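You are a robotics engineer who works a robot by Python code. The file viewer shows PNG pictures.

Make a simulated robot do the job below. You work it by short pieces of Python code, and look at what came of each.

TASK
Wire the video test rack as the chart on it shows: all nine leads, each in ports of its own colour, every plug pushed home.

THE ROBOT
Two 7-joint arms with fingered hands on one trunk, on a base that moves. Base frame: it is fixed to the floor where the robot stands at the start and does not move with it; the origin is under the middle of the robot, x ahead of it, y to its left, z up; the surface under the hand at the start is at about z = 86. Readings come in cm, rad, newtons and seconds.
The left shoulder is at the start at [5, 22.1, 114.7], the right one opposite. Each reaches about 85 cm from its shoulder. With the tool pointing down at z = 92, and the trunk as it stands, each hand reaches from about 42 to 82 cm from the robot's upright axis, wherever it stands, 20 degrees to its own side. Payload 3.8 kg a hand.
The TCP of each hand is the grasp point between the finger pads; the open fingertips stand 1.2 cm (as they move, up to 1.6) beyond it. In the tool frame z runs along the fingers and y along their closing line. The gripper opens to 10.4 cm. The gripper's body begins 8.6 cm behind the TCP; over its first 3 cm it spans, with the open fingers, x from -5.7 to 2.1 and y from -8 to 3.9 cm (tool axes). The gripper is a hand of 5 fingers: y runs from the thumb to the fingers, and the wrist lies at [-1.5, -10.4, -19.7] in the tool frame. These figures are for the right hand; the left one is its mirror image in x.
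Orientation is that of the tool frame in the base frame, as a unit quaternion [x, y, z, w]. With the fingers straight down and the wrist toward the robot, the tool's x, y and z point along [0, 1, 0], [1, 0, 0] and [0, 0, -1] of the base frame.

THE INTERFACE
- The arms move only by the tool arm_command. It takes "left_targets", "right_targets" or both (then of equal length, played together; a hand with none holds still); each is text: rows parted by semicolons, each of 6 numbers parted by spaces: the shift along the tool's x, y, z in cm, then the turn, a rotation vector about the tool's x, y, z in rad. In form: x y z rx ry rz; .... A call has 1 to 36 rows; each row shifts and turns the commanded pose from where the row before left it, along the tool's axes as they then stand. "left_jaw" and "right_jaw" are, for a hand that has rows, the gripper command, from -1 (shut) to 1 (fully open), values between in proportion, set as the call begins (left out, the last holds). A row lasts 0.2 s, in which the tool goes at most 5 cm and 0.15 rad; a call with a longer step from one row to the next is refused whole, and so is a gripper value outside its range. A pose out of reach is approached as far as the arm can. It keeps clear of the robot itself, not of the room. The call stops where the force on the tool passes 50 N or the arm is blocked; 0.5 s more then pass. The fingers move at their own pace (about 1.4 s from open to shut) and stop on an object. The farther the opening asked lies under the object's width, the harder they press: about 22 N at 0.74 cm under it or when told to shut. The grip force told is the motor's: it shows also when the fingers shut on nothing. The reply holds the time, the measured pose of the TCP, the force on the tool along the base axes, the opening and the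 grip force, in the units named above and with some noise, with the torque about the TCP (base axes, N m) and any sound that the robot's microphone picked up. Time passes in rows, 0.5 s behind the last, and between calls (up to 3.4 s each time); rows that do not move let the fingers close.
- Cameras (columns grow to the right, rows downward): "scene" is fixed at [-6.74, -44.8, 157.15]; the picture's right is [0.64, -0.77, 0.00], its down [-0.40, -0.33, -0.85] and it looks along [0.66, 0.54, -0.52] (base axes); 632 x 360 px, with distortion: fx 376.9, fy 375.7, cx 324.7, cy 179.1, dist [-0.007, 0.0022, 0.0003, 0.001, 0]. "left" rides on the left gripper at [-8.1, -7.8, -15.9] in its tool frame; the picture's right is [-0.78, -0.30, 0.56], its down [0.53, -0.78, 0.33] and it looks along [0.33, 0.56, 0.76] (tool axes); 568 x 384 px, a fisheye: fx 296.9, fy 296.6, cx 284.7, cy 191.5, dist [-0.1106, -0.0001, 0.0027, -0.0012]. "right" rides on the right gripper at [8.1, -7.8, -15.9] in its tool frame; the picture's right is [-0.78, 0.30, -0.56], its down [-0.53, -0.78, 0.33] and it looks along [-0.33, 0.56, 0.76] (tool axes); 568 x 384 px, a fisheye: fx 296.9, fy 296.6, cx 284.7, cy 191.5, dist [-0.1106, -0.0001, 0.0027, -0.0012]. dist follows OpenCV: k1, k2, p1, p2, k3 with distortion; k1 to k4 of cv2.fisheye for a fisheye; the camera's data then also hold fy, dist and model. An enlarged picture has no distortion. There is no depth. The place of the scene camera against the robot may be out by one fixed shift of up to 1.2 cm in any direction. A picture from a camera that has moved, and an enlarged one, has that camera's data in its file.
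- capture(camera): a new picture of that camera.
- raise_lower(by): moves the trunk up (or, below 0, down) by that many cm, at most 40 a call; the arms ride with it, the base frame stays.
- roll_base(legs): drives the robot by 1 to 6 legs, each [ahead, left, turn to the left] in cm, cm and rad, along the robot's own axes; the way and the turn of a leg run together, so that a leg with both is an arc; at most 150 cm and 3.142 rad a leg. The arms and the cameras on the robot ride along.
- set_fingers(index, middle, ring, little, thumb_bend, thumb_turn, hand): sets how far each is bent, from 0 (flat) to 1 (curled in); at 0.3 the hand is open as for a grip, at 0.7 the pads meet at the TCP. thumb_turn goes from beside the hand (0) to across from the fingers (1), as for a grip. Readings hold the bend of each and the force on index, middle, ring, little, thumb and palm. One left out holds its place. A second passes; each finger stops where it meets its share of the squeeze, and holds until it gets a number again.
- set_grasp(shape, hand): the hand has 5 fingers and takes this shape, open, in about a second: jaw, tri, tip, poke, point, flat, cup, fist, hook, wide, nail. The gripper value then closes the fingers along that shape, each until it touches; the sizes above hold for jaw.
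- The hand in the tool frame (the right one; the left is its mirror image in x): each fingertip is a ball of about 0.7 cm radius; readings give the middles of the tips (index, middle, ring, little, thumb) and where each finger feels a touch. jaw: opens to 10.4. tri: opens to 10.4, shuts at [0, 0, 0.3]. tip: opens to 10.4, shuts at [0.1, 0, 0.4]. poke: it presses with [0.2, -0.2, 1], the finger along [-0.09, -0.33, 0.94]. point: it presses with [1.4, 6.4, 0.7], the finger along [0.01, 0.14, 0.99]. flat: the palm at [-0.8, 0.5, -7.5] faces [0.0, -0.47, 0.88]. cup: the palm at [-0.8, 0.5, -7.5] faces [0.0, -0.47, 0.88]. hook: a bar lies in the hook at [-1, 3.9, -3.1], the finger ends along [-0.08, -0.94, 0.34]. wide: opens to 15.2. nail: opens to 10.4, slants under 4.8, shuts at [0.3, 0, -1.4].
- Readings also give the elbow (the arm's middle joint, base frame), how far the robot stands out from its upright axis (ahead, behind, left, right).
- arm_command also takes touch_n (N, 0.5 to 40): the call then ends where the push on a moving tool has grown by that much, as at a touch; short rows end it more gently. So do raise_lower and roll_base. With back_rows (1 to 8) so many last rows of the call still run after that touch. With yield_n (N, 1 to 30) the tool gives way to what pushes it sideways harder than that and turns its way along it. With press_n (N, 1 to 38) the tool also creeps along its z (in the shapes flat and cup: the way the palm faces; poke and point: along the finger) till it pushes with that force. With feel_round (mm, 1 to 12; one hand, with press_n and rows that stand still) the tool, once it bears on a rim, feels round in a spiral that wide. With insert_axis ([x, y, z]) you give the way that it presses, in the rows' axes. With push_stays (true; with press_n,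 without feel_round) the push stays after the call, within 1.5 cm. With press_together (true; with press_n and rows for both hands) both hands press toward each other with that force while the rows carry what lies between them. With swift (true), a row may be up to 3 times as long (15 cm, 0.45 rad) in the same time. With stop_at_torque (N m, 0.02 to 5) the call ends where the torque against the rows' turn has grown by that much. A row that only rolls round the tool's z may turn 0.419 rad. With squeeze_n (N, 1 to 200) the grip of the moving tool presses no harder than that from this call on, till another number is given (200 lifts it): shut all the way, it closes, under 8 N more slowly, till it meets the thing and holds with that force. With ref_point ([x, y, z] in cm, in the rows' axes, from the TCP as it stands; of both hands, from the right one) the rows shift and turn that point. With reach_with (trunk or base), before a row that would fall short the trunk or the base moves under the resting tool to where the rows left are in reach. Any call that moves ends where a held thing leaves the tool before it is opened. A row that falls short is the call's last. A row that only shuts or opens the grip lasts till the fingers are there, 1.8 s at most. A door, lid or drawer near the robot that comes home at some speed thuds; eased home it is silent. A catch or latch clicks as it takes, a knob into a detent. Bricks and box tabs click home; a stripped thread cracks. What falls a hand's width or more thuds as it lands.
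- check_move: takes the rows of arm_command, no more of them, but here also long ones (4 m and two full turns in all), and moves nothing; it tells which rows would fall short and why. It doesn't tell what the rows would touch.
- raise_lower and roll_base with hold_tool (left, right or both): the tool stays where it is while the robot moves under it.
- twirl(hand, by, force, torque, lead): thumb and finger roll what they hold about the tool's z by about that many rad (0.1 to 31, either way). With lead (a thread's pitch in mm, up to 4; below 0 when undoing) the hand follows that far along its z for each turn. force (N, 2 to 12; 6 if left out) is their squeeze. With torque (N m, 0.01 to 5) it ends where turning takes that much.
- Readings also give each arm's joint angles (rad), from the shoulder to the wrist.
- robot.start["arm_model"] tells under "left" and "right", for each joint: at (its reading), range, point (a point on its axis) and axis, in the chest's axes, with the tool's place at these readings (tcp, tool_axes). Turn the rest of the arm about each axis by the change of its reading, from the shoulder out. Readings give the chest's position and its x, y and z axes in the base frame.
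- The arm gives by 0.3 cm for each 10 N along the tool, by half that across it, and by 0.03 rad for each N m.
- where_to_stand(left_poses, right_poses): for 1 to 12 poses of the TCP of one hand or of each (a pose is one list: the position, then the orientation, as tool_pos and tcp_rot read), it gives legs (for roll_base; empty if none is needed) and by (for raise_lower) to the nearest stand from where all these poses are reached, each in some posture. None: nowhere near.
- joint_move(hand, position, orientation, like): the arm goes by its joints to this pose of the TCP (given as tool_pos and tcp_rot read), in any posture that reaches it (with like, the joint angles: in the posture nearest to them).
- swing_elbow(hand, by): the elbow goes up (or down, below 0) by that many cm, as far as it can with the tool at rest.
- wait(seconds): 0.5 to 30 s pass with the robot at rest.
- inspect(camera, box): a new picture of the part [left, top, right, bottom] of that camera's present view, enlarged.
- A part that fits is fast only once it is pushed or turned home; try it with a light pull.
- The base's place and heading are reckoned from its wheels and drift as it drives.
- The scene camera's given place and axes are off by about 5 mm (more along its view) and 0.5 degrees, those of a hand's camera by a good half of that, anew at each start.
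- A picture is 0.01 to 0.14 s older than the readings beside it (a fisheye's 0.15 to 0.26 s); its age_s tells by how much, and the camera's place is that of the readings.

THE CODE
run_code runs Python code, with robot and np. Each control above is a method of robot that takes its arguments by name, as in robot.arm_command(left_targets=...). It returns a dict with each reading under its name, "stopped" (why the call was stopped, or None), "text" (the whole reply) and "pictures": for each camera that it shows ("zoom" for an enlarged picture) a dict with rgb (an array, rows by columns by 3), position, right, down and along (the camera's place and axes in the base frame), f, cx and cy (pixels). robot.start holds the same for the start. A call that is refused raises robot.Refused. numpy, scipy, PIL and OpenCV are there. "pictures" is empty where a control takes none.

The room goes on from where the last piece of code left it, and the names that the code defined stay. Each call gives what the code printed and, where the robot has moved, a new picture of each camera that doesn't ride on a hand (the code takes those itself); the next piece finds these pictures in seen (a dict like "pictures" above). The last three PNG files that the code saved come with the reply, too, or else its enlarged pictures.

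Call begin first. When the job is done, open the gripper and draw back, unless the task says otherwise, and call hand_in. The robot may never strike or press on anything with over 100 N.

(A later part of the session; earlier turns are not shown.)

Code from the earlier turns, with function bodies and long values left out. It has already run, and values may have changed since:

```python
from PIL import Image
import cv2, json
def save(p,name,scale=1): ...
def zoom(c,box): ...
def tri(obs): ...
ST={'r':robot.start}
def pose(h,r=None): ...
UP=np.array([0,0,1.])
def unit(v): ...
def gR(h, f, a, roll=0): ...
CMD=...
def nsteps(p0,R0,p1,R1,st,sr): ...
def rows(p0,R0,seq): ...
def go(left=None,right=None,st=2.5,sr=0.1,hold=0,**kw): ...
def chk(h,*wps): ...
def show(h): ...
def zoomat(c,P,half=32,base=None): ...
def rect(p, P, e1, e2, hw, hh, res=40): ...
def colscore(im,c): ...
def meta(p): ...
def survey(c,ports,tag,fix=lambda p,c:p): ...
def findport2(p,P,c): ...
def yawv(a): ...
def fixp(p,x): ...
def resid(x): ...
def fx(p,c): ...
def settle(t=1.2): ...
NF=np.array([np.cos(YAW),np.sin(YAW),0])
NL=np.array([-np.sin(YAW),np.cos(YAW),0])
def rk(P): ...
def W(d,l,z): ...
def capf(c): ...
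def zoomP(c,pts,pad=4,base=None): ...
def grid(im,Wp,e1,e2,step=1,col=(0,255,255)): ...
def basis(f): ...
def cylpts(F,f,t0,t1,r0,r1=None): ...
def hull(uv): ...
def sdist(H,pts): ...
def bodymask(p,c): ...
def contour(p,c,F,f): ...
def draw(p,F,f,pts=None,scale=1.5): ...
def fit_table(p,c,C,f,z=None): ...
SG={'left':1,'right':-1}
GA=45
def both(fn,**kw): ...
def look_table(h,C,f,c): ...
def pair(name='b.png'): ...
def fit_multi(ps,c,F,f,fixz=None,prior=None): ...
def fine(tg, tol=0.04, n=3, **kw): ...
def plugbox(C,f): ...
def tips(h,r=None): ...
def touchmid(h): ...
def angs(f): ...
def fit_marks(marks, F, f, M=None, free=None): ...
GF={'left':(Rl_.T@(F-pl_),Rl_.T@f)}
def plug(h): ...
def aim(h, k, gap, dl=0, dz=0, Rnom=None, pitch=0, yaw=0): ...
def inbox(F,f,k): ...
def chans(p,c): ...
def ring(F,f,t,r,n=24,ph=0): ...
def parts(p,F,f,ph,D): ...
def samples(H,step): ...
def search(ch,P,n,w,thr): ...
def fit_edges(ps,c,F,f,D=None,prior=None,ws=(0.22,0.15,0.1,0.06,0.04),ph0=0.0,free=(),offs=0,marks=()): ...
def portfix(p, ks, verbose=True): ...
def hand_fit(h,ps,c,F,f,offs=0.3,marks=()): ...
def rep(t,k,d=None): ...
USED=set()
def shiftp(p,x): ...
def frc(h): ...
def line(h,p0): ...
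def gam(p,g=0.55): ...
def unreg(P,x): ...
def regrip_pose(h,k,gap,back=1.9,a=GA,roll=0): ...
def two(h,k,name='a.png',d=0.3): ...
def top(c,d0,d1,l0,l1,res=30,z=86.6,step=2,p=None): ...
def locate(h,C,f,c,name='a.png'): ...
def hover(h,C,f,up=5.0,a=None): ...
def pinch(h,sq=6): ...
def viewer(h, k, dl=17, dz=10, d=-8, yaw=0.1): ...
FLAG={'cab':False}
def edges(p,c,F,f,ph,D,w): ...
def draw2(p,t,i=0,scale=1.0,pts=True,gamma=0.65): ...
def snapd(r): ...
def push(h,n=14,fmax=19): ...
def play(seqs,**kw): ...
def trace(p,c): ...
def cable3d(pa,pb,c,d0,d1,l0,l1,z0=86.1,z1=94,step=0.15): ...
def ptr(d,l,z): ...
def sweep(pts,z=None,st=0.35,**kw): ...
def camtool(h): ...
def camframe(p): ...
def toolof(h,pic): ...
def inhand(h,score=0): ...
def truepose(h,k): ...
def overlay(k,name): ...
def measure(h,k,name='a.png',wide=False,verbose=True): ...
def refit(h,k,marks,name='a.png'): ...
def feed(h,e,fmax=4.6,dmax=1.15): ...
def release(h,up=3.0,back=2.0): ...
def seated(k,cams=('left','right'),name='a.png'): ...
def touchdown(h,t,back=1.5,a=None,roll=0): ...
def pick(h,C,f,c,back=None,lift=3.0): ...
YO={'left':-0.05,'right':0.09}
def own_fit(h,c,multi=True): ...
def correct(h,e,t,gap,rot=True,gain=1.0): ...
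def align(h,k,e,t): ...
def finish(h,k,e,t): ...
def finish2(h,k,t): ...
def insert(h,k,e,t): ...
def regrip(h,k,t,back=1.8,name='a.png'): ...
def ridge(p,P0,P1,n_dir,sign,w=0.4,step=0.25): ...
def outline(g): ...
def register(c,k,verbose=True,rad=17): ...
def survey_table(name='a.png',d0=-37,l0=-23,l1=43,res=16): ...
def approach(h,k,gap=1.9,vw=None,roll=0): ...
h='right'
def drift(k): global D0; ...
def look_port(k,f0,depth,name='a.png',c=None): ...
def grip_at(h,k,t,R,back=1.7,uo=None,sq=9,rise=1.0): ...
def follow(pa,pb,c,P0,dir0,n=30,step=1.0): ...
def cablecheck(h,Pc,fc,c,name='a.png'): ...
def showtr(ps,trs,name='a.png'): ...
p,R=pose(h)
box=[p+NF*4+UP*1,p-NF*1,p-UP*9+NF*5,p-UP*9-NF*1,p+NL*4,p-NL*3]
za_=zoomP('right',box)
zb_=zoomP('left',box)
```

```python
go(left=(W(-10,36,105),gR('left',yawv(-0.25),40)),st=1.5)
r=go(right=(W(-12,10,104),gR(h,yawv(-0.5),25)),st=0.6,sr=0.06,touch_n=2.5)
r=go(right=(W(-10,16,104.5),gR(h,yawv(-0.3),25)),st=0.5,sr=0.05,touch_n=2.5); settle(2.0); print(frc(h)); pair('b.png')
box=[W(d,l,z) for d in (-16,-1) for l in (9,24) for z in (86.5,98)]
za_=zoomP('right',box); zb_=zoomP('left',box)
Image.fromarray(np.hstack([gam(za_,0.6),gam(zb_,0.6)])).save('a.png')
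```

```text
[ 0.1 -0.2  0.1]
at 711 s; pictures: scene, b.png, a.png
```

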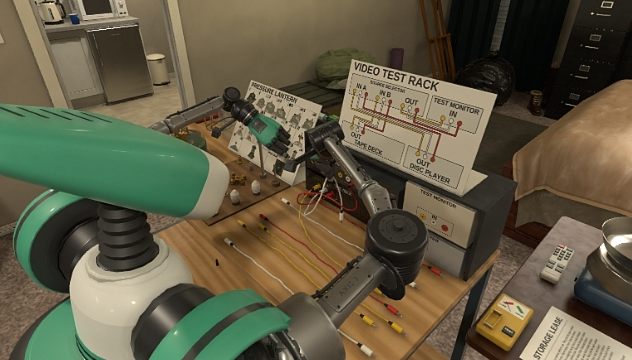

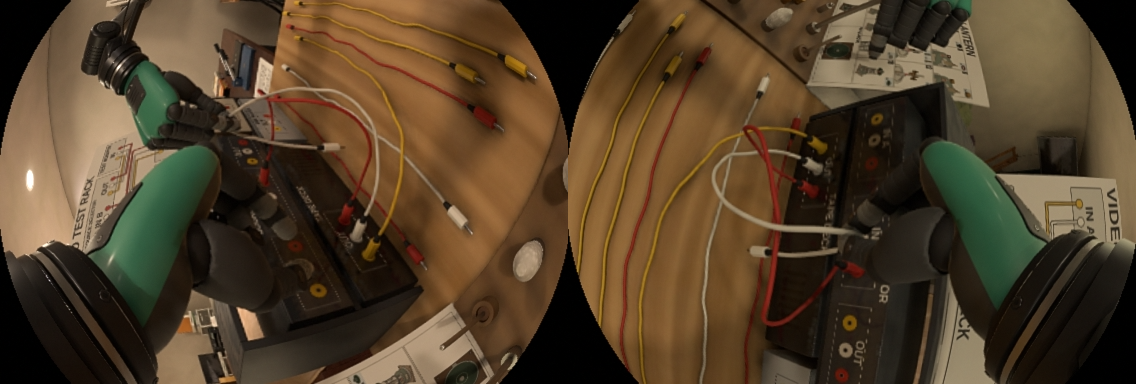

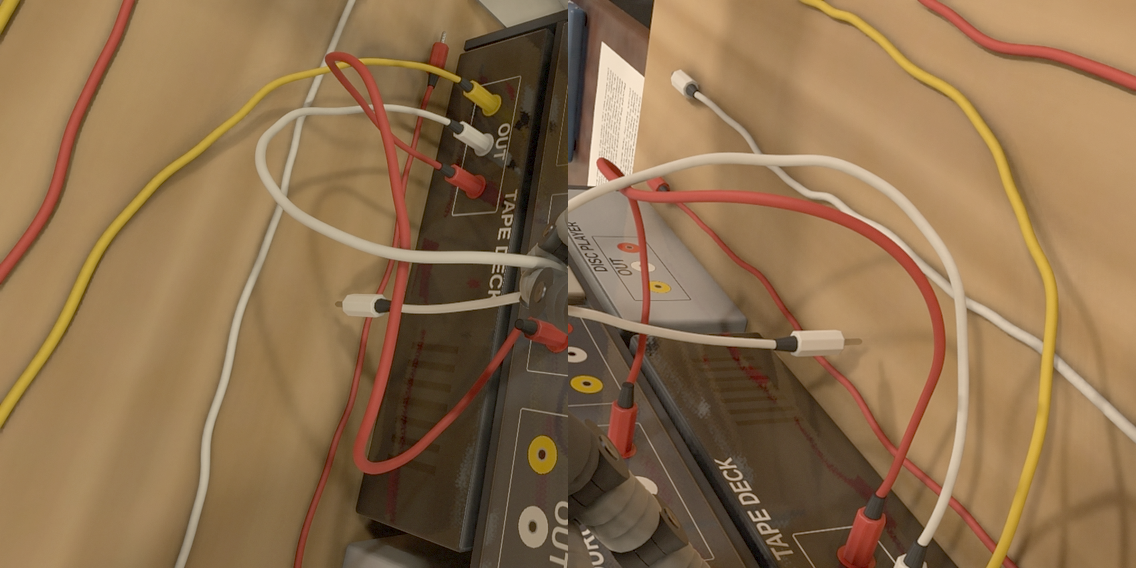

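```python
tip,e1=tri([(za_,336,304),(zb_,294,342)]); rr,e2=tri([(za_,390,305),(zb_,210,345)]); print(rk(tip),rk(rr),e1,e2)
P0=CMD[h][0].copy(); dl=17.0-rk(tip)[1]; dd=-3.8-rk(tip)[0]; dz=86.2-tip[2]
r=go(right=(P0+NL*dl+NF*min(dd,2.0),None),st=0.4,touch_n=2.5); settle(1.0)
r=go(right=(CMD[h][0]+UP*dz,None),st=0.4,touch_n=2.5); settle(0.8)
P1=CMD[h][0].copy(); tp=tip+NL*dl+NF*min(dd,2.0)+UP*dz; v=P1-tp; print(rk(P1),rk(tp),v)
L_=np.linalg.norm(v); a0=np.arctan2(-v@NF,v[2]); print(L_,np.degrees(a0))
def arc(a,sh): return tp+(L_+sh)*(UP*np.cos(a)-NF*np.sin(a))+NL*(v@NL)*0.5
for a,sh in ((0.6,-0.3),(0.9,-0.5)): r=go(right=(arc(a,sh),gR(h,yawv(-0.1),30)),st=0.5,touch_n=2.5)
settle(1.0); print(frc(h),rk(pose(h)[0]))
box=[W(d,l,z) for d in (-20,-1) for l in (9,24) for z in (86.5,94)]
za_=zoomP('right',box); zb_=zoomP('left',box)
Image.fromarray(np.hstack([gam(za_,0.6),gam(zb_,0.6)])).save('a.png')
```

```text
[-5.41 15.48 86.82] [-5.47 15.57 91.65] [0.0062713849479608015, 0.006271384947951789] [0.008838868850573119, 0.008838868850567517]
[ -8.39  17.52 103.88] [-3.8 17.  86.2] [-4.51  0.97 17.68]
18.275425812939485 14.541718248460942
[-0.   0.   0.1] [-17.77  16.99  97.32]
at 724 s; pictures: scene, a.png
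```

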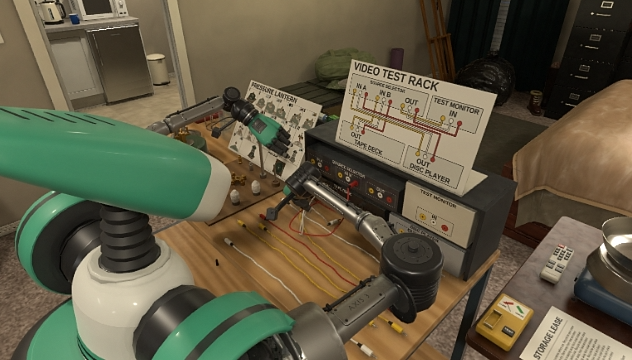

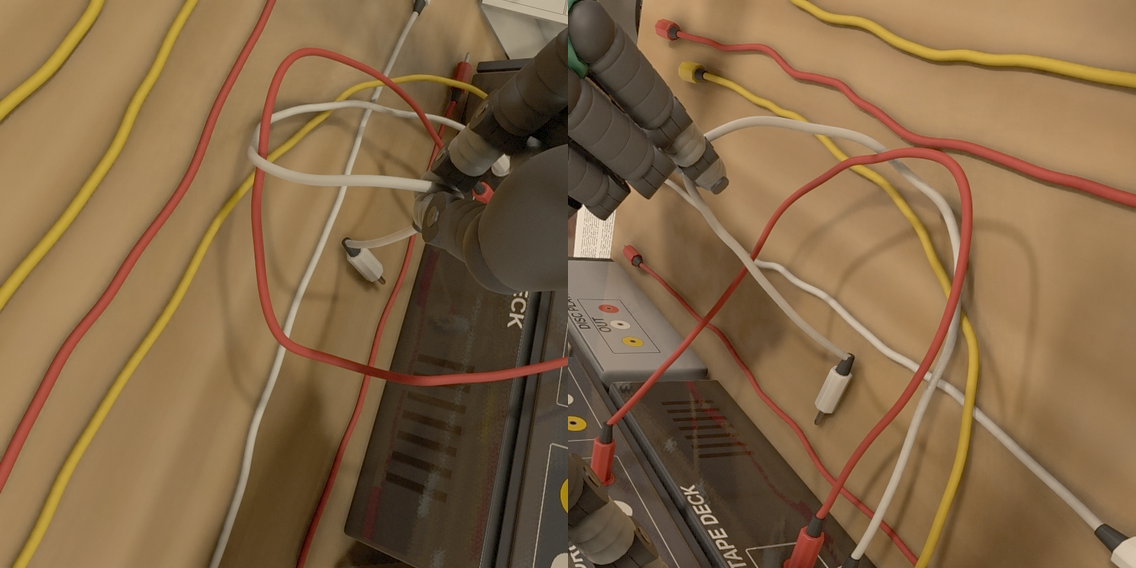

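```python
r=go(right=(W(-20.3,16.3,93),gR(h,yawv(0),30)),st=0.5,touch_n=2.5)
r=go(right=(W(-21.8,15.5,88.6),gR(h,yawv(0),30)),st=0.5,touch_n=2.5)
go(right=(None,None),right_jaw=-0.45,squeeze_n=200,hold=5); settle(0.6)
go(right=(CMD[h][0]+UP*5,None),st=0.6); go(right=(W(-14,2,103),gR(h,yawv(0.1),35))); settle(1.0)
box=[W(d,l,z) for d in (-22,-1) for l in (8,26) for z in (86.5,92)]
za_=zoomP('right',box); zb_=zoomP('left',box)
Image.fromarray(np.hstack([gam(za_,0.6),gam(zb_,0.6)])).save('a.png')
```

```text
at 738 s; pictures: scene, a.png
```

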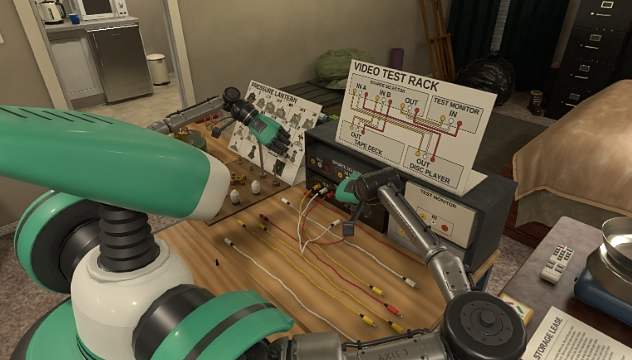

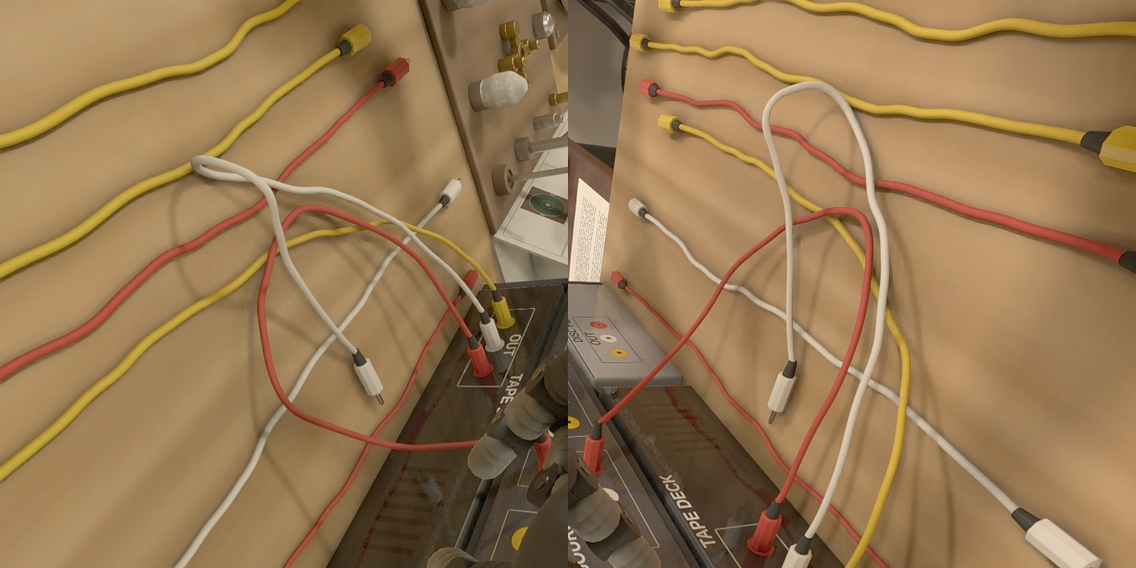

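```python
tip,e1=tri([(za_,381,402),(zb_,202,422)]); rr,e2=tri([(za_,357,351),(zb_,224,362)]); f=unit(tip-rr); C=rr+f*2.35; print(rk(C),angs(f),e1,e2)
f=unit(np.r_[f[:2],0]); h='left'
go(right=viewer('left','BW',dl=19,dz=6),left=(W(-9,22,103),gR(h,f,GA)),st=2)
FLAG['cab']=False
go(left=hover(h,C,f,4.5),left_jaw=-0.62,st=1.2,hold=1,squeeze_n=200); settle()
t=locate(h,C,f,'W'); print(frc(h))
Image.fromarray(ST['loc_'+h]).save('a.png'); pair()
```

```text
[-6.3  17.06 86.66] [-3.  -1.5] [0.12227835167673463, 0.12227835167677253] [0.06787712912374391, 0.06787712912375386]
left plug at [-6.61 16.9  86.55] yaw -2.2 score 177
[-0.   0.  -0.1]
at 744 s; pictures: scene, a.png, b.png
```

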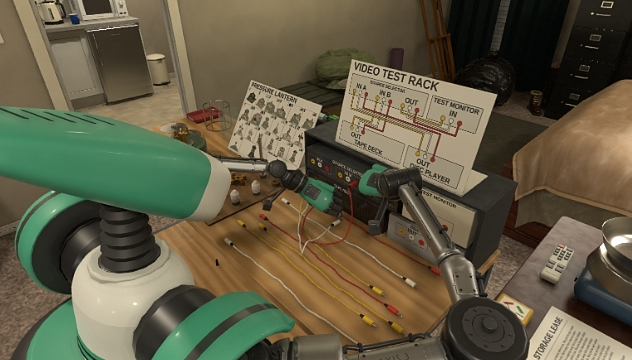

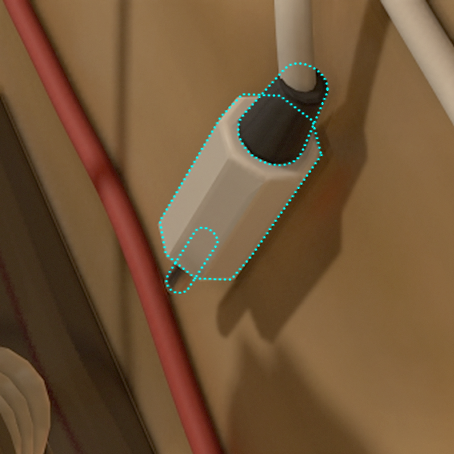

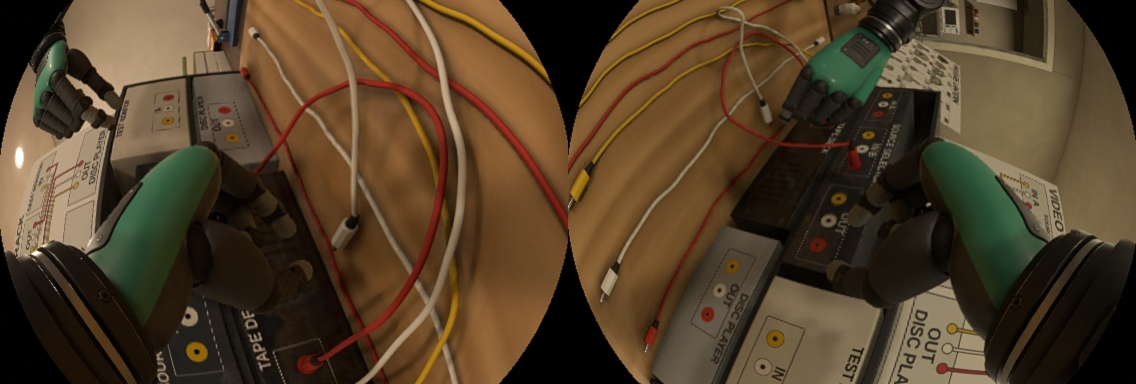

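```python
def gstate(h,tag=''):
    r=ST['r']; print(tag,'open',r[h+'_opening'],'N',r[h+'_finger forces'][0],r[h+'_finger forces'][4],'motor',r[h+'_gripper_force'],'F',frc(h),r[h+'_fingertips'][::4],(r.get(h+'_touch') or [None]*5)[::4])
touchdown(h,t,1.65)
go(left=(CMD[h][0]-UP*0.1,None),hold=2); gstate(h,'pressed')
pinch(h,7); go(left=(None,None),hold=3); settle(0.5); gstate(h,'closed')
GF[h]=(np.array([SG[h]*0.9,YO[h],1.75]),np.array([SG[h]*0.707,0,0.707])); own_fit(h,'W')
go(left=(CMD[h][0]+UP*2,None),st=0.4); settle(0.8); gstate(h,'lifted'); own_fit(h,'W',False); im1=ST['own']
go(left=(CMD[h][0]+UP*2-NF*1,None),st=1.0); settle(0.8); gstate(h,'moved'); own_fit(h,'W',False)
Image.fromarray(np.hstack([im1,ST['own']])).save('a.png')
```

```text
STOPPED: stopped in row 8 (left hand): the force on the tool changed by as much as was asked; the commanded po
left down: z 87.00 off [-0.01 -0.17] [-0.6  0.1  0.8]
pressed open 1.83 N 0.6 2.7 motor 0.0 F [-0.5  0.1  3.3] [[0.08, 1.64, 0.33], [0.07, -1.84, 0.24]] [[-0.32, 1.82, 1.12], [-0.28, -2.08, 1.26]]
left pinch open 0.53 ff 9.5 7.1 F [-0.1 -0.6  3.8] z 86.98 [[-0.09, 1.27, 0.37], [-0.02, -1.02, 0.32]] [[-0.12, 0.98, 0.71], [-0.12, -0.37, 0.57]]
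closed open 0.53 N 9.4 7.1 motor 6.9 F [ 0.  -1.   3.7] [[-0.09, 1.27, 0.37], [-0.02, -1.02, 0.32]] [[-0.24, 1.02, 0.7], [-0.12, -0.37, 0.44]]
  in hand: grip 1.41 behind front, axis u -0.49 y 0.06 pitch 0.2 yaw -1.9 score 129
lifted open 0.77 N 4.0 3.8 motor 3.2 F [0.1 0.1 0. ] [[-0.09, 1.27, 0.37], [-0.05, -1.12, 0.28]] [[-0.1, 0.78, 0.54], [-0.14, -0.54, 0.45]]
  in hand: grip 1.50 behind front, axis u -0.53 y 0.03 pitch 0.8 yaw -2.3 score 125
moved open 0.77 N 3.8 3.8 motor 3.1 F [0.  0.1 0.4] [[-0.09, 1.27, 0.37], [-0.05, -1.12, 0.28]] [[-0.12, 0.67, 0.49], [-0.17, -0.46, 0.48]]
  in hand: grip 1.50 behind front, axis u -0.54 y 0.03 pitch 0.8 yaw -2.4 score 132
at 757 s; pictures: scene, a.png
```

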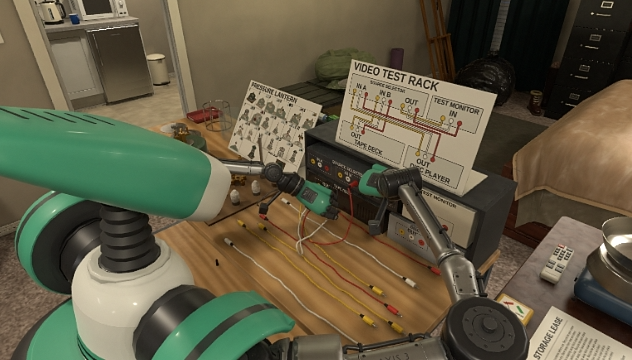

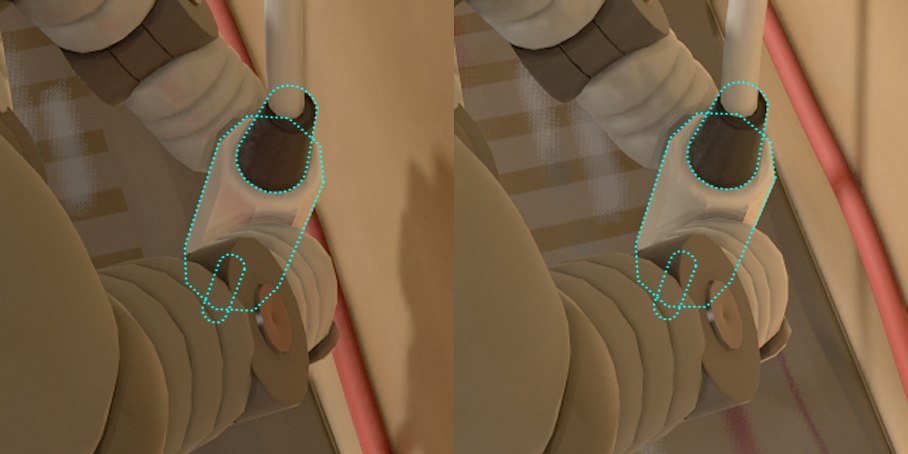

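```python
go(left=(W(-9,18.8,96),gR(h,NF,GA)),st=0.8); go(left=(W(-8,18.8,99.6),None),st=0.8)
approach(h,'BW',vw=viewer(h,'BW',dl=17,dz=9)); gstate(h); own_fit(h,'W',False); e,t=measure(h,'BW',wide=True)
```

```text
at port 0.77 3.8 3.7 [-0.   0.  -0.2]
 open 0.77 N 3.8 3.7 motor 3.0 F [-0.   0.  -0.2] [[-0.09, 1.27, 0.37], [-0.05, -1.12, 0.28]] [[-0.13, 0.66, 0.54], [-0.12, -0.48, 0.43]]
  in hand: grip 1.51 behind front, axis u -0.54 y 0.03 pitch 1.5 yaw -2.5 score 129
  reg left ['BY', 'OW', 'OR'] BBBOOOTTT shift [0.1, 0.15, 0.06] res [0.005, 0.012, 0.013]
  reg right ['BY', 'BW', 'OY', 'OW', 'OR'] BBBOOOOTTTT shift [0.22, 0.13, -0.16] res [0.004, 0.013, 0.02]
tip-port (d,l,z) [-1.689, -0.026, 0.005] yaw,pitch [-0.6  0.3] score 231 offs [0.01 0.   0.02]
  in hand: grip 1.70 behind front, axis u -0.62 y 0.15 pitch 0.8 yaw -1.4 score 0
at 763 s; pictures: scene, a.png
```

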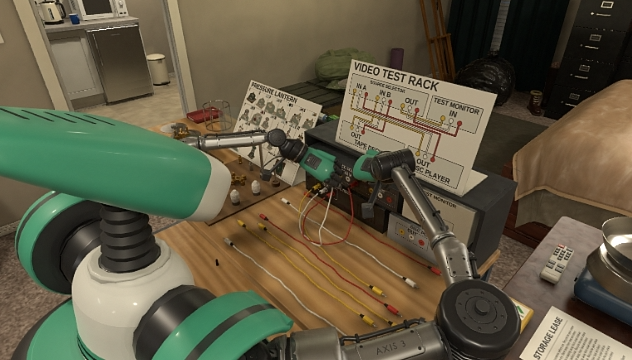

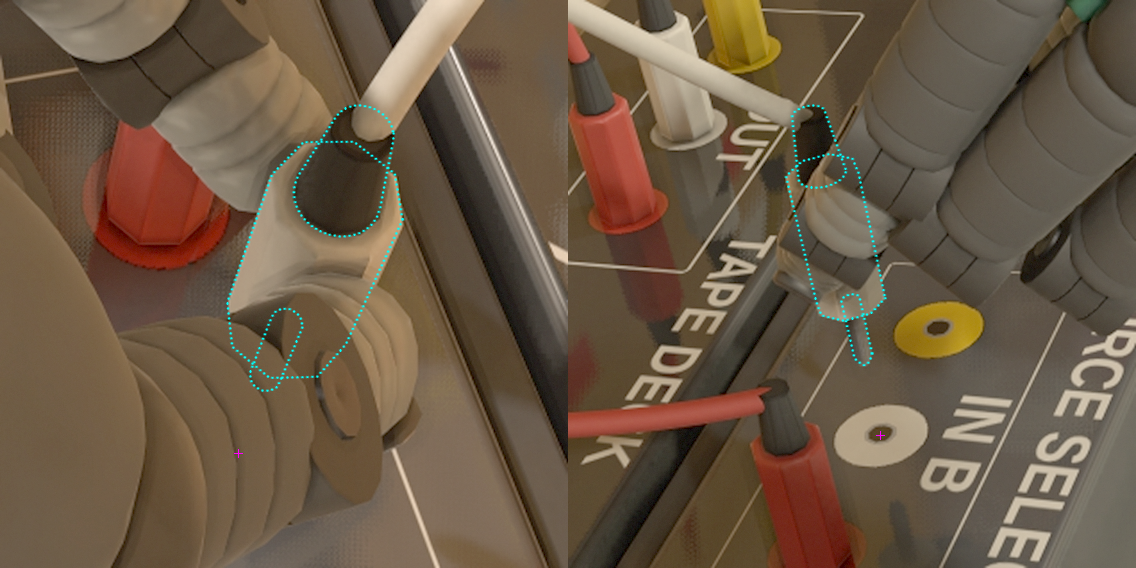

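```python
def feed(h,e,fmax=5.2,dmax=1.35):
    d=e[0]; lat=-(e[1]*NL+e[2]*UP)*0.6
    for i in range(14):
        F=frc(h); step=0.3 if (i==0 and d<-0.15) or (0<d<0.15 and F[0]>-0.8) else 0.17
        r=go(**{h:(CMD[h][0]+NF*step+lat+(NL*F[1]+UP*F[2])*0.02*(d>0.2),None)},st=0.08,hold=2); lat=lat*0; d+=step; F=frc(h)
        N=r[h+'_finger forces'][0],r[h+'_finger forces'][4]
        print('  cmd depth %.2f'%d,'F',F,N,r[h+'_opening'],'SNAP' if snapd(r) else '')
        if min(N)<1: print('SLIPPED'); settle(0.6); return False
        if r['stopped'] or F[0]<-fmax or d>dmax or F[2]>2.5 or (d<0.36 and F[0]<-2.5): break
    settle(0.6); return True
def finish(h,k,e,t):
    if not feed(h,e): two(h,k,'a.png',0.9); return False
    e,t=measure(h,k,verbose=False)
    if e[0]<0.62 or np.hypot(e[1],e[2])>0.25 or t['score']<110: print('not deep enough'); return False
    USED.add(k); return finish2(h,k,t)
def align(h,k,e,t):
    correct(h,e,t,0.7); e,t=measure(h,k,verbose=False)
    for i in range(4):
        if t['score']<120 or np.hypot(e[1],e[2])>0.6: print('doubt'); return None
        big=np.abs(angs(t['f'])).max()>3.5
        correct(h,e,t,0.32,big,0.7); e,t=measure(h,k,verbose=False)
        if np.hypot(e[1],e[2])<0.14 and t['score']>=120 and np.abs(angs(t['f'])).max()<3.6: return e,t
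    return (e,t) if np.hypot(e[1],e[2])<0.2 else None
drift('BW'); go(left=(None,None),left_jaw=-1,squeeze_n=9,hold=2); settle(0.6); e,t=measure(h,'BW',verbose=False)
print(insert(h,'BW',e,t))
```

```text
rack distance now 70.15 [[0.1, 0.15, 0.06], [0.22, 0.13, -0.16]]
tip-port (d,l,z) [-1.684, -0.033, -0.02] yaw,pitch [-0.8  0.1] score 233 offs [ 0.01 -0.    0.01]
  in hand: grip 1.69 behind front, axis u -0.63 y 0.15 pitch 0.5 yaw -1.2 score 0
tip-port (d,l,z) [-0.712, 0.008, 0.126] yaw,pitch [-0.6  0.2] score 227 offs [ 0.01 -0.    0.01]
  in hand: grip 1.70 behind front, axis u -0.64 y 0.16 pitch 0.8 yaw -1.4 score 0
tip-port (d,l,z) [-0.38, -0.023, 0.076] yaw,pitch [-0.5  0.2] score 231 offs [ 0.   -0.    0.01]
  in hand: grip 1.69 behind front, axis u -0.64 y 0.15 pitch 0.8 yaw -1.5 score 0
  cmd depth -0.08 F [-0.   0.2 -0.1] (4.0, 4.1) 0.76 
  cmd depth 0.09 F [ 0.1 -0.6 -0.5] (4.1, 3.9) 0.76 
  cmd depth 0.39 F [-2.6 -0.2 -0.2] (9.7, 9.0) 0.5 
  cmd depth 0.56 F [-3.7 -0.8 -0.2] (10.0, 9.2) 0.5 
  cmd depth 0.73 F [-4.4 -0.9 -0.5] (10.3, 9.1) 0.5 
  cmd depth 0.90 F [-4.4 -0.6  0.2] (10.1, 9.2) 0.5 
  cmd depth 1.07 F [-6.3 -1.5  0.2] (10.4, 8.6) 0.4 
tip-port (d,l,z) [0.734, -0.042, 0.009] yaw,pitch [-3.6  1.2] score 225 offs [0.01 0.   0.01]
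  in hand: grip 1.60 behind front, axis u -0.71 y 0.14 pitch 1.8 yaw 1.3 score 0
tip-port (d,l,z) [0.729, -0.011, 0.041] yaw,pitch [-1.1  2. ] score 257 offs [ 0.01 -0.    0.01]
  in hand: grip 1.60 behind front, axis u -0.56 y 0.20 pitch 2.5 yaw -0.9 score 0
  shift [-0.21 -0.25 -0.12]
  shift [-0.02 -0.    0.01]
  grip 15.9 16.2 0.66 [0.4 0.5 0. ]
  moved [ 0.03 -0.03  0.02] F [-1.3  0.6  0. ] 16.4 17.1 0.66 
  moved [ 0.14 -0.13 -0.04] F [-6.5 -0.2  0.2] 17.5 17.6 0.65 
  moved [ 0.21  0.02 -0.01] F [-8.4  0.1  0.4] 17.8 18.4 0.65 
  moved [ 0.26  0.03 -0.05] F [-10.    0.4  -0. ] 18.0 18.7 0.65 
  moved [ 0.36 -0.1   0.17] F [-11.2   0.8  -0.5] 18.1 19.1 0.65 
  moved [0.73 0.04 0.05] F [-9.5  0.6 -0.4] 18.1 19.0 0.65 SNAP
  moved [ 0.75 -0.14 -0.02] F [-12.8   1.    0.5] 18.0 19.2 0.74 
  last [-15.8   0.6   0.3]
released [-2.9  1.1  1. ] [-0.7  0.3  0.2] 1.65
BW SEAT gap (d,l,z) [-0.01, 0.01, 0.01] [0.  0.3] 331
True
at 801 s; pictures: scene, a.png
```

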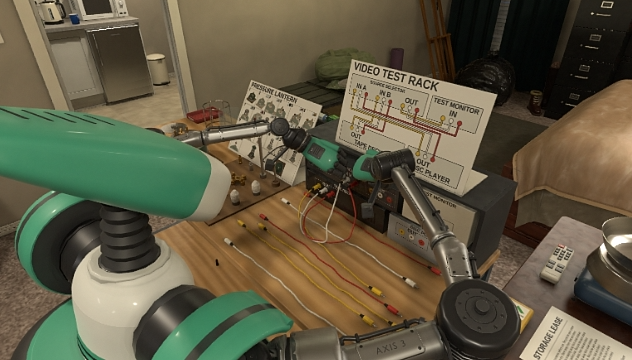

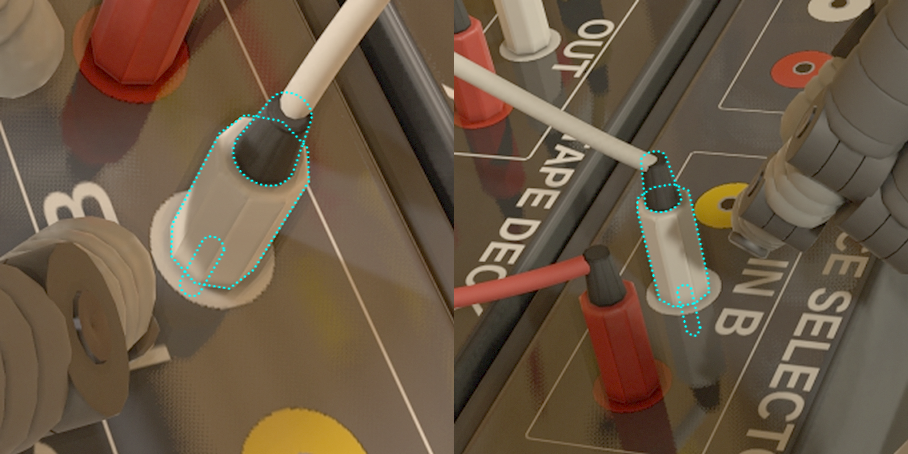

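```python
def survey_pose():
    go(left=(W(-14,32,110),gR('left',yawv(0.6),25,-10)),right=(W(-16,-12,110),gR('right',yawv(-0.9),25,-10)),hold=1); settle()
go(left=(W(-9,24,107),gR('left',NF,GA)),right=(W(-12,-4,108),gR('right',yawv(-0.2),35)))
survey_pose(); survey_table(); pair()
```

```text
at 806 s; pictures: scene, a.png, b.png
```

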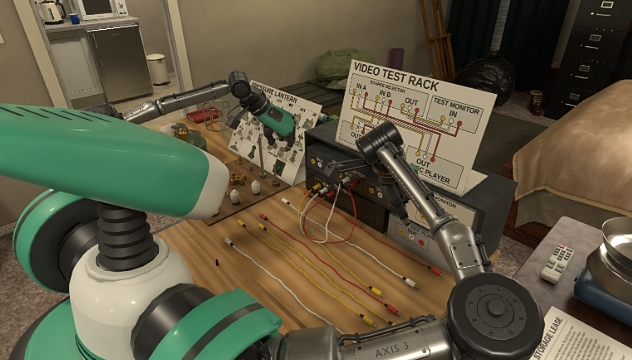

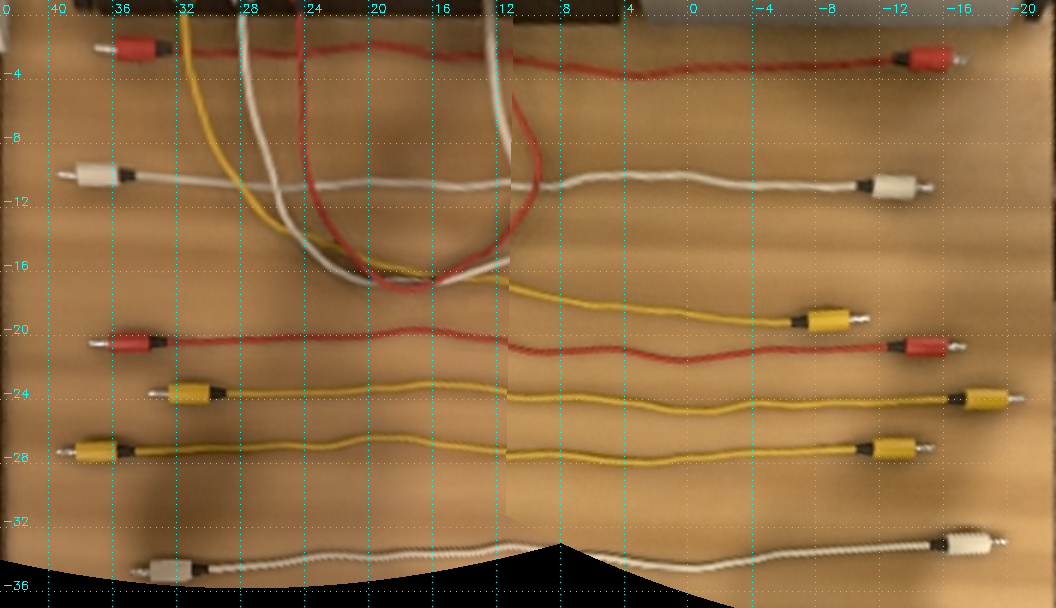

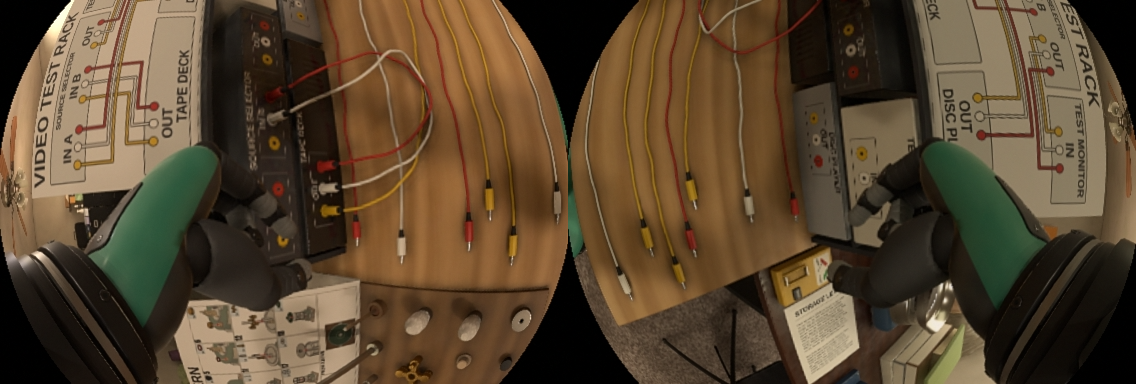

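```python
h='right'; FLAG['cab']=False
go(left=viewer(h,'BY',dl=16,dz=8),right=(W(-18,-8,97),gR(h,-NL,GA)))
go(right=hover(h,W(-19,-8.8,86.7),-NL),right_jaw=-0.62,st=1.5,hold=1); settle(); t=locate(h,W(-19,-8.8,86.7),-NL,'Y')
R=gR(h,-NL,GA); P=t['C']+NL*0.5+NF*0.2; P[2]=87.5
go(right=(P+UP*1.2,R),st=1); r=go(right=(P,R),st=0.2,touch_n=1.8); print(frc(h),rk(pose(h)[0]))
r=go(right=(CMD[h][0]+NF*1.0,None),st=0.25); r=go(right=(CMD[h][0]+NF*2.2-UP*0.2,None),st=0.25); print(frc(h))
go(right=(CMD[h][0]-NF*0.4,None),st=0.4); C=t['C']+NF*2.6
go(right=hover(h,C,-NL),st=1,hold=1); settle(); t=locate(h,C,-NL,'Y')
Image.fromarray(np.hstack([ST['loc_'+h],cv2.resize(top('right',-23,-11,-15,-3,38),(454,454))])).save('a.png')
print(chk(h,(W(-28,4,92),gR(h,yawv(-1.3),GA)),(W(-24,14,102),gR(h,yawv(-0.5),GA)),(W(-10,21,102),gR(h,NF,GA,-12)))[:300])
```

```text
right plug at [-18.85  -8.86  86.8 ] yaw -86.7 score 179
[0.1 0.1 0.1] [-18.68  -8.28  87.52]
[-0.4  0.5  0. ]
right plug at [-15.76  -8.65  86.8 ] yaw -75.5 score 171
every row is in reach
right fingertips at the last pose, as now bent (base frame): [[62.4, 16.3, 101.4], [59.3, 15.4, 106.0], [59.9, 15.4, 107.8], [60.2, 15.6, 109.0], [62.0, 12.9, 102.2]]
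at 820 s; pictures: scene, a.png
```

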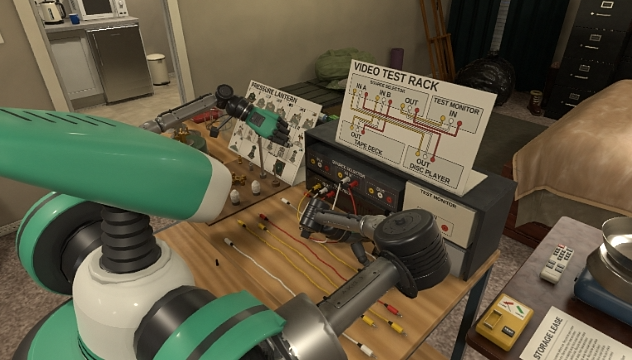

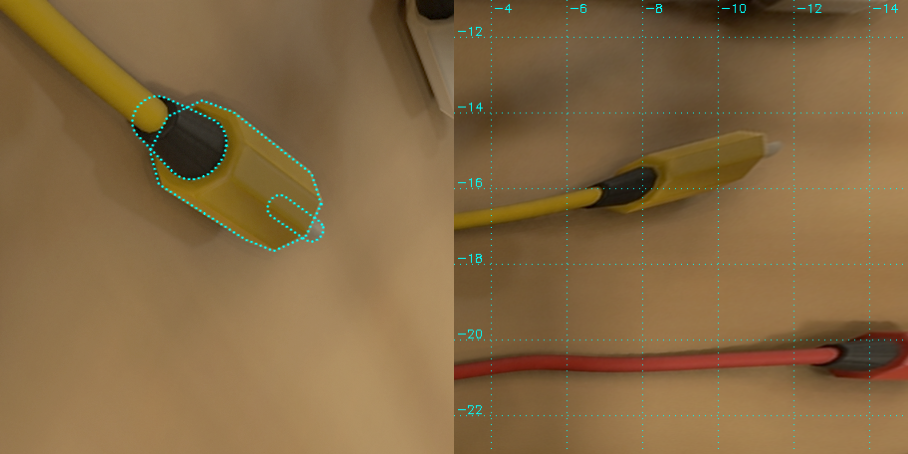

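```python
def grab(h,t,c,back=None,roll=0,press=0.1):
    back=back or {'left':1.7,'right':1.4}[h]
    touchdown(h,t,back,roll=roll)
    for i in range(3):
        go(**{h:(CMD[h][0]-UP*(press if i==0 else 0.06),None)},hold=2)
        if frc(h)[2]>2.6: break
    gstate(h,'pressed'); pinch(h,7); go(**{h:(None,None)},hold=2)
    GF[h]=(np.array([SG[h]*0.9,YO[h],1.75]),np.array([SG[h]*0.707,0,0.707]))
    go(**{h:(CMD[h][0]+UP*2.5,None)},st=0.4); settle(0.8); gstate(h,'lifted'); own_fit(h,c)
grab(h,t,'Y',roll=2); im1=ST['own']
go(right=(W(-27,3,91),gR(h,yawv(-1.2),GA)),st=1.0,sr=0.06); settle(0.8); gstate(h); own_fit(h,'Y',False); pair()
Image.fromarray(np.hstack([im1,ST['own']])).save('a.png')
```

```text
STOPPED: stopped in row 10 (right hand): the force on the tool changed by as much as was asked; the commanded 
right down: z 87.19 off [0.02 0.1 ] [-0.   0.2  0.1]
pressed open 1.87 N 0.0 4.4 motor 0.1 F [ 0.3 -0.   4.4] [[-0.01, 1.64, 0.43], [-0.14, -1.72, 0.32]] [None, [0.29, -2.04, 1.24]]
right pinch open 0.51 ff 10.1 6.7 F [0.5 0.2 3.7] z 87.07 [[0.12, 0.93, 0.53], [-0.14, -1.25, 0.27]] [[0.25, 0.77, 0.79], [0.03, -0.68, 0.42]]
lifted open 0.51 N 3.8 3.9 motor 3.4 F [ 0.   0.1 -0.5] [[0.12, 0.93, 0.53], [-0.01, -1.27, 0.31]] [[0.11, 0.47, 0.55], [-0.02, -0.82, 0.36]]
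  in hand: grip 2.06 behind front, axis u -0.62 y 0.04 pitch 1.7 yaw -0.5 score 97
 open 0.51 N 3.6 3.9 motor 2.6 F [-0.1  0.2 -0.2] [[0.12, 0.93, 0.53], [-0.01, -1.27, 0.31]] [[0.1, 0.52, 0.48], [0.01, -0.79, 0.38]]
  in hand: grip 2.08 behind front, axis u -0.63 y 0.04 pitch 2.1 yaw -0.7 score 84
at 840 s; pictures: scene, b.png, a.png
```

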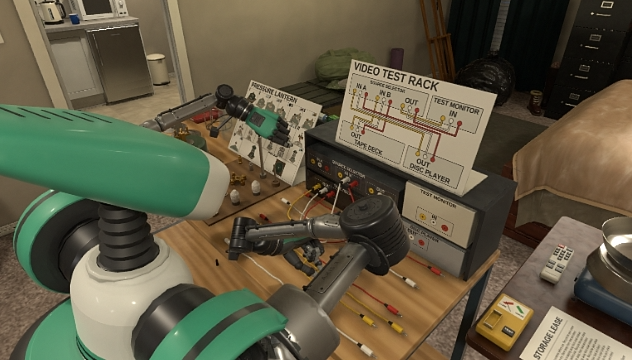

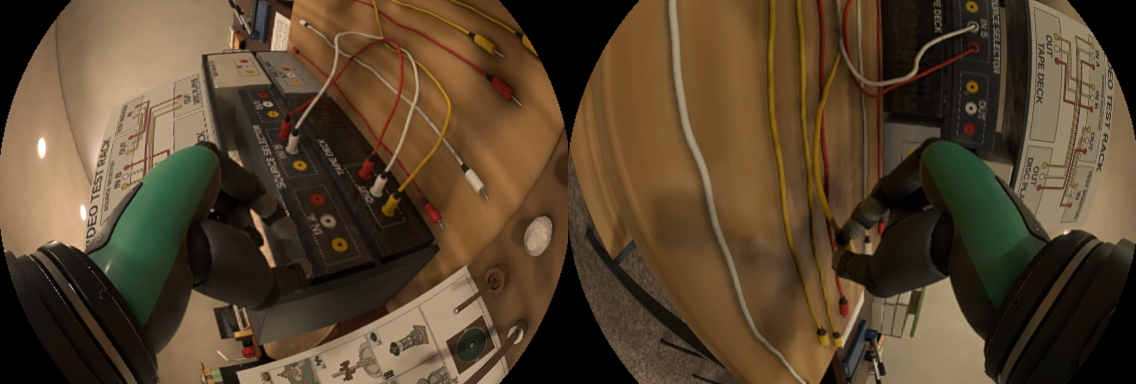

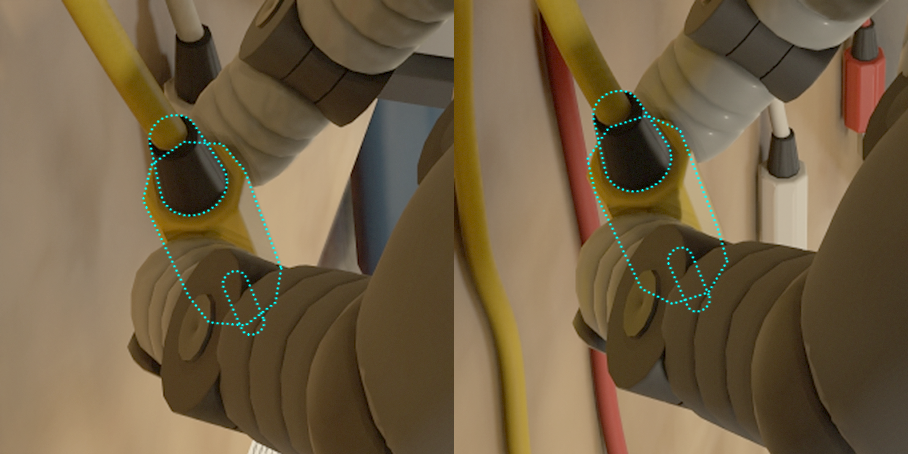

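```python
print(chk(h,(W(-30,14,93),gR(h,yawv(-1.2),GA)),(W(-25,20,103),gR(h,yawv(-0.7),GA)))[:250])
go(left=(W(-8,40,108),gR('left',yawv(-0.1),GA)),right=(W(-30,14,93),gR(h,yawv(-1.2),GA)),st=1.0,sr=0.06)
go(right=(W(-25,20,103),gR(h,yawv(-0.7),GA)),st=1.0,sr=0.06); settle(0.8); gstate(h); own_fit(h,'Y',False); pair()
```

```text
every row is in reach
right fingertips at the last pose, as now bent (base frame): [[47.8, 15.9, 102.4], [44.4, 17.5, 107.3], [44.6, 16.8, 109.0], [44.8, 16.5, 110.1], [46.1, 14.3, 102.6]]
STOPPED: stopped in row 9 (right hand): the held thing left the tool; the commanded pose is now the measured o
 open 0.0 N 0.0 0.0 motor 7.1 F [0.  0.  0.1] [[0.15, 0.21, 0.31], [-0.09, -0.74, 0.43]] [None, None]
  in hand: grip 1.77 behind front, axis u -0.58 y -0.00 pitch -0.0 yaw -0.3 score 33
at 847 s; pictures: scene, b.png
```

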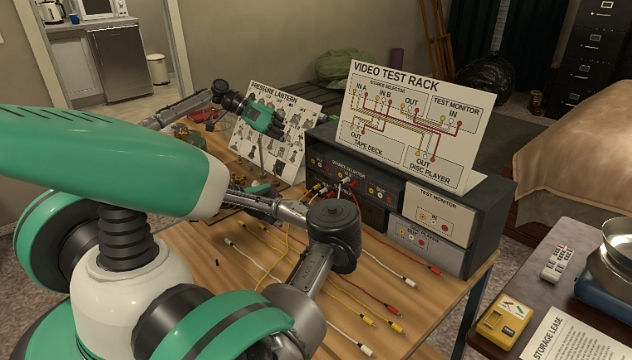

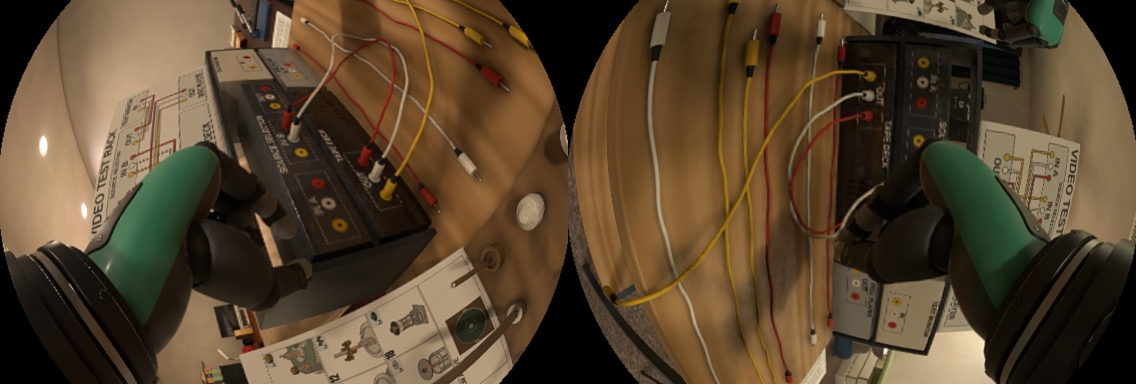

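```python
go(right=(W(-24,4,106),gR(h,yawv(-1.3),15)),right_jaw=-0.62,squeeze_n=200,hold=1); settle(); pair()
Image.fromarray(top('right',-48,-20,-6,28,24,p=capf('right'))).save('a.png')
save(zoom('scene',[200,230,320,340]),'c.png')
```

```text
at 851 s; pictures: scene, b.png, a.png, c.png
```

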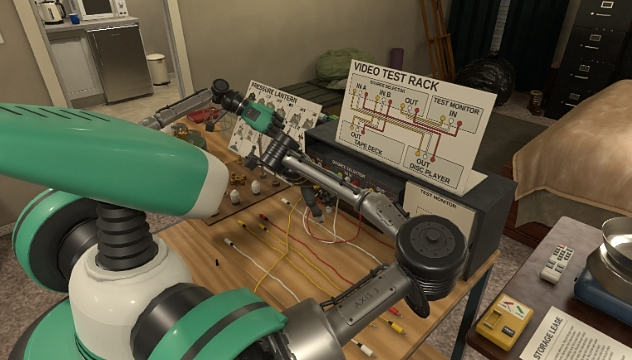

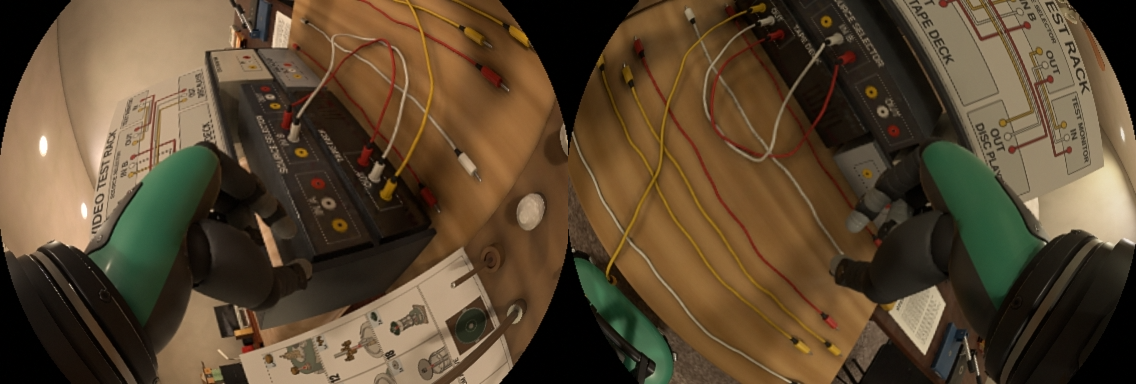

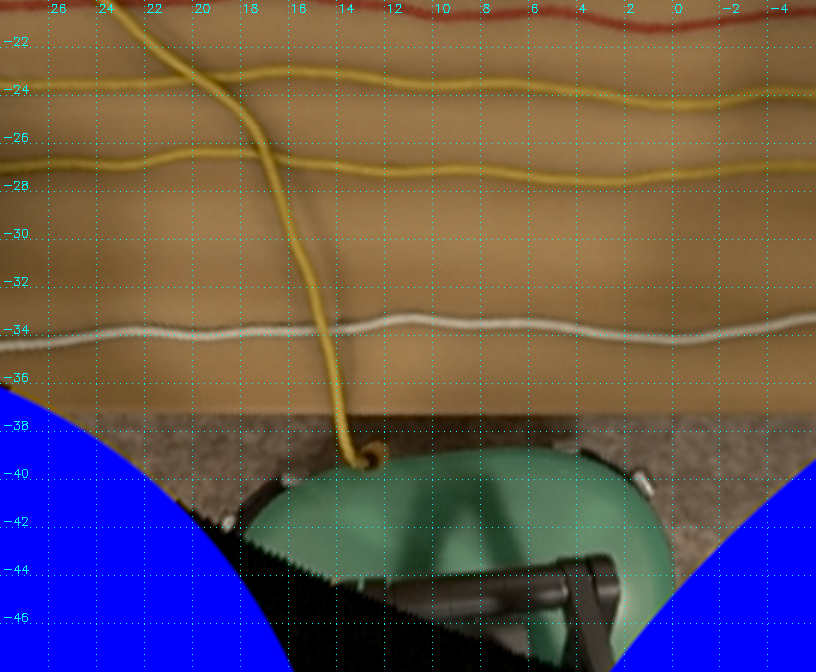

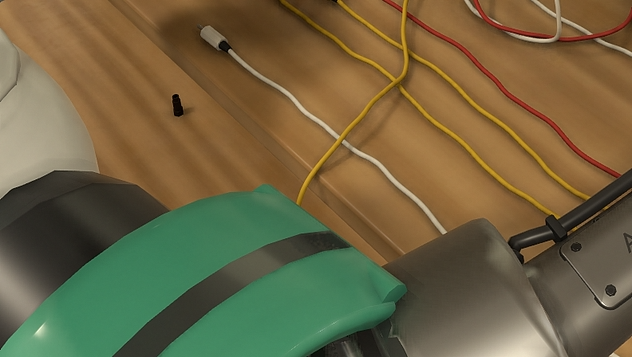

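```python
h='left'
go(right=(W(-30,-12,100),gR('right',yawv(0.2),10)),left=(W(-16,34,108),gR('left',yawv(0.4),20)))
for a in (10,20,30):
    print(a,chk('left',(W(-30,20,102),gR(h,yawv(0.2),a)),(W(-39.4,13.2,92),gR(h,yawv(0.15),a)),(W(-39.4,13.2,84.8),gR(h,yawv(0.15),a)))[:420])
print(chk('right',(W(-38,-8,95),gR('right',yawv(0.3),0)))[:300])
```

```text
10 left hand would fall short: row 2 (row 2: joint 4 at its end (1 is at the shoulder); short by 0.7 cm and 0.0 rad; another posture of the arm reaches the last pose; with reach_with the robot looks for a place from which the rows are in reach)
left fingertips at the last pose, as now bent (base frame): [[32.2, 8.1, 84.4], [32.0, 10.2, 89.7], [33.4, 10.5, 90.7], [34.4, 10.7, 91.5], [32.0, 11.3, 84.5]]
20 left hand would fall short: row 2, 3 (row 2: joint 4 at its end (1 is at the shoulder); short by 6.6 cm and 0.017 rad; the last pose is in reach with the trunk moved by 5.0 cm; with reach_with the robot looks for a place from which the rows are in reach)
left fingertips at the last pose, as now bent (base frame): [[32.2, 8.1, 84.4], [31.1, 10.1, 89.6], [32.4, 10.5, 90.9], [33.2, 10.6, 91.8], [32.0, 11.3, 84.5]]
30 left hand would fall short: row 2, 3 (row 2: joint 4 at its end (1 is at the shoulder); short by 11.5 cm and 0.035 rad; the last pose is in reach with the trunk moved by 5.0 cm; with reach_with the robot looks for a place from which the rows are in reach)
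left fingertips at the last pose, as now bent (base frame): [[32.3, 8.1, 84.4], [30.3, 10.1, 89.4], [31.3, 10.4, 90.9], [31.9, 10.6, 91.9], [32.1, 11.3, 84.5]]
every row is in reach
right fingertips at the last pose, as now bent (base frame): [[30.7, -9.6, 94.7], [31.9, -11.5, 99.8], [33.6, -11.4, 100.6], [34.7, -11.3, 101.3], [31.4, -13.0, 94.8]]
at 854 s; pictures: scene
```

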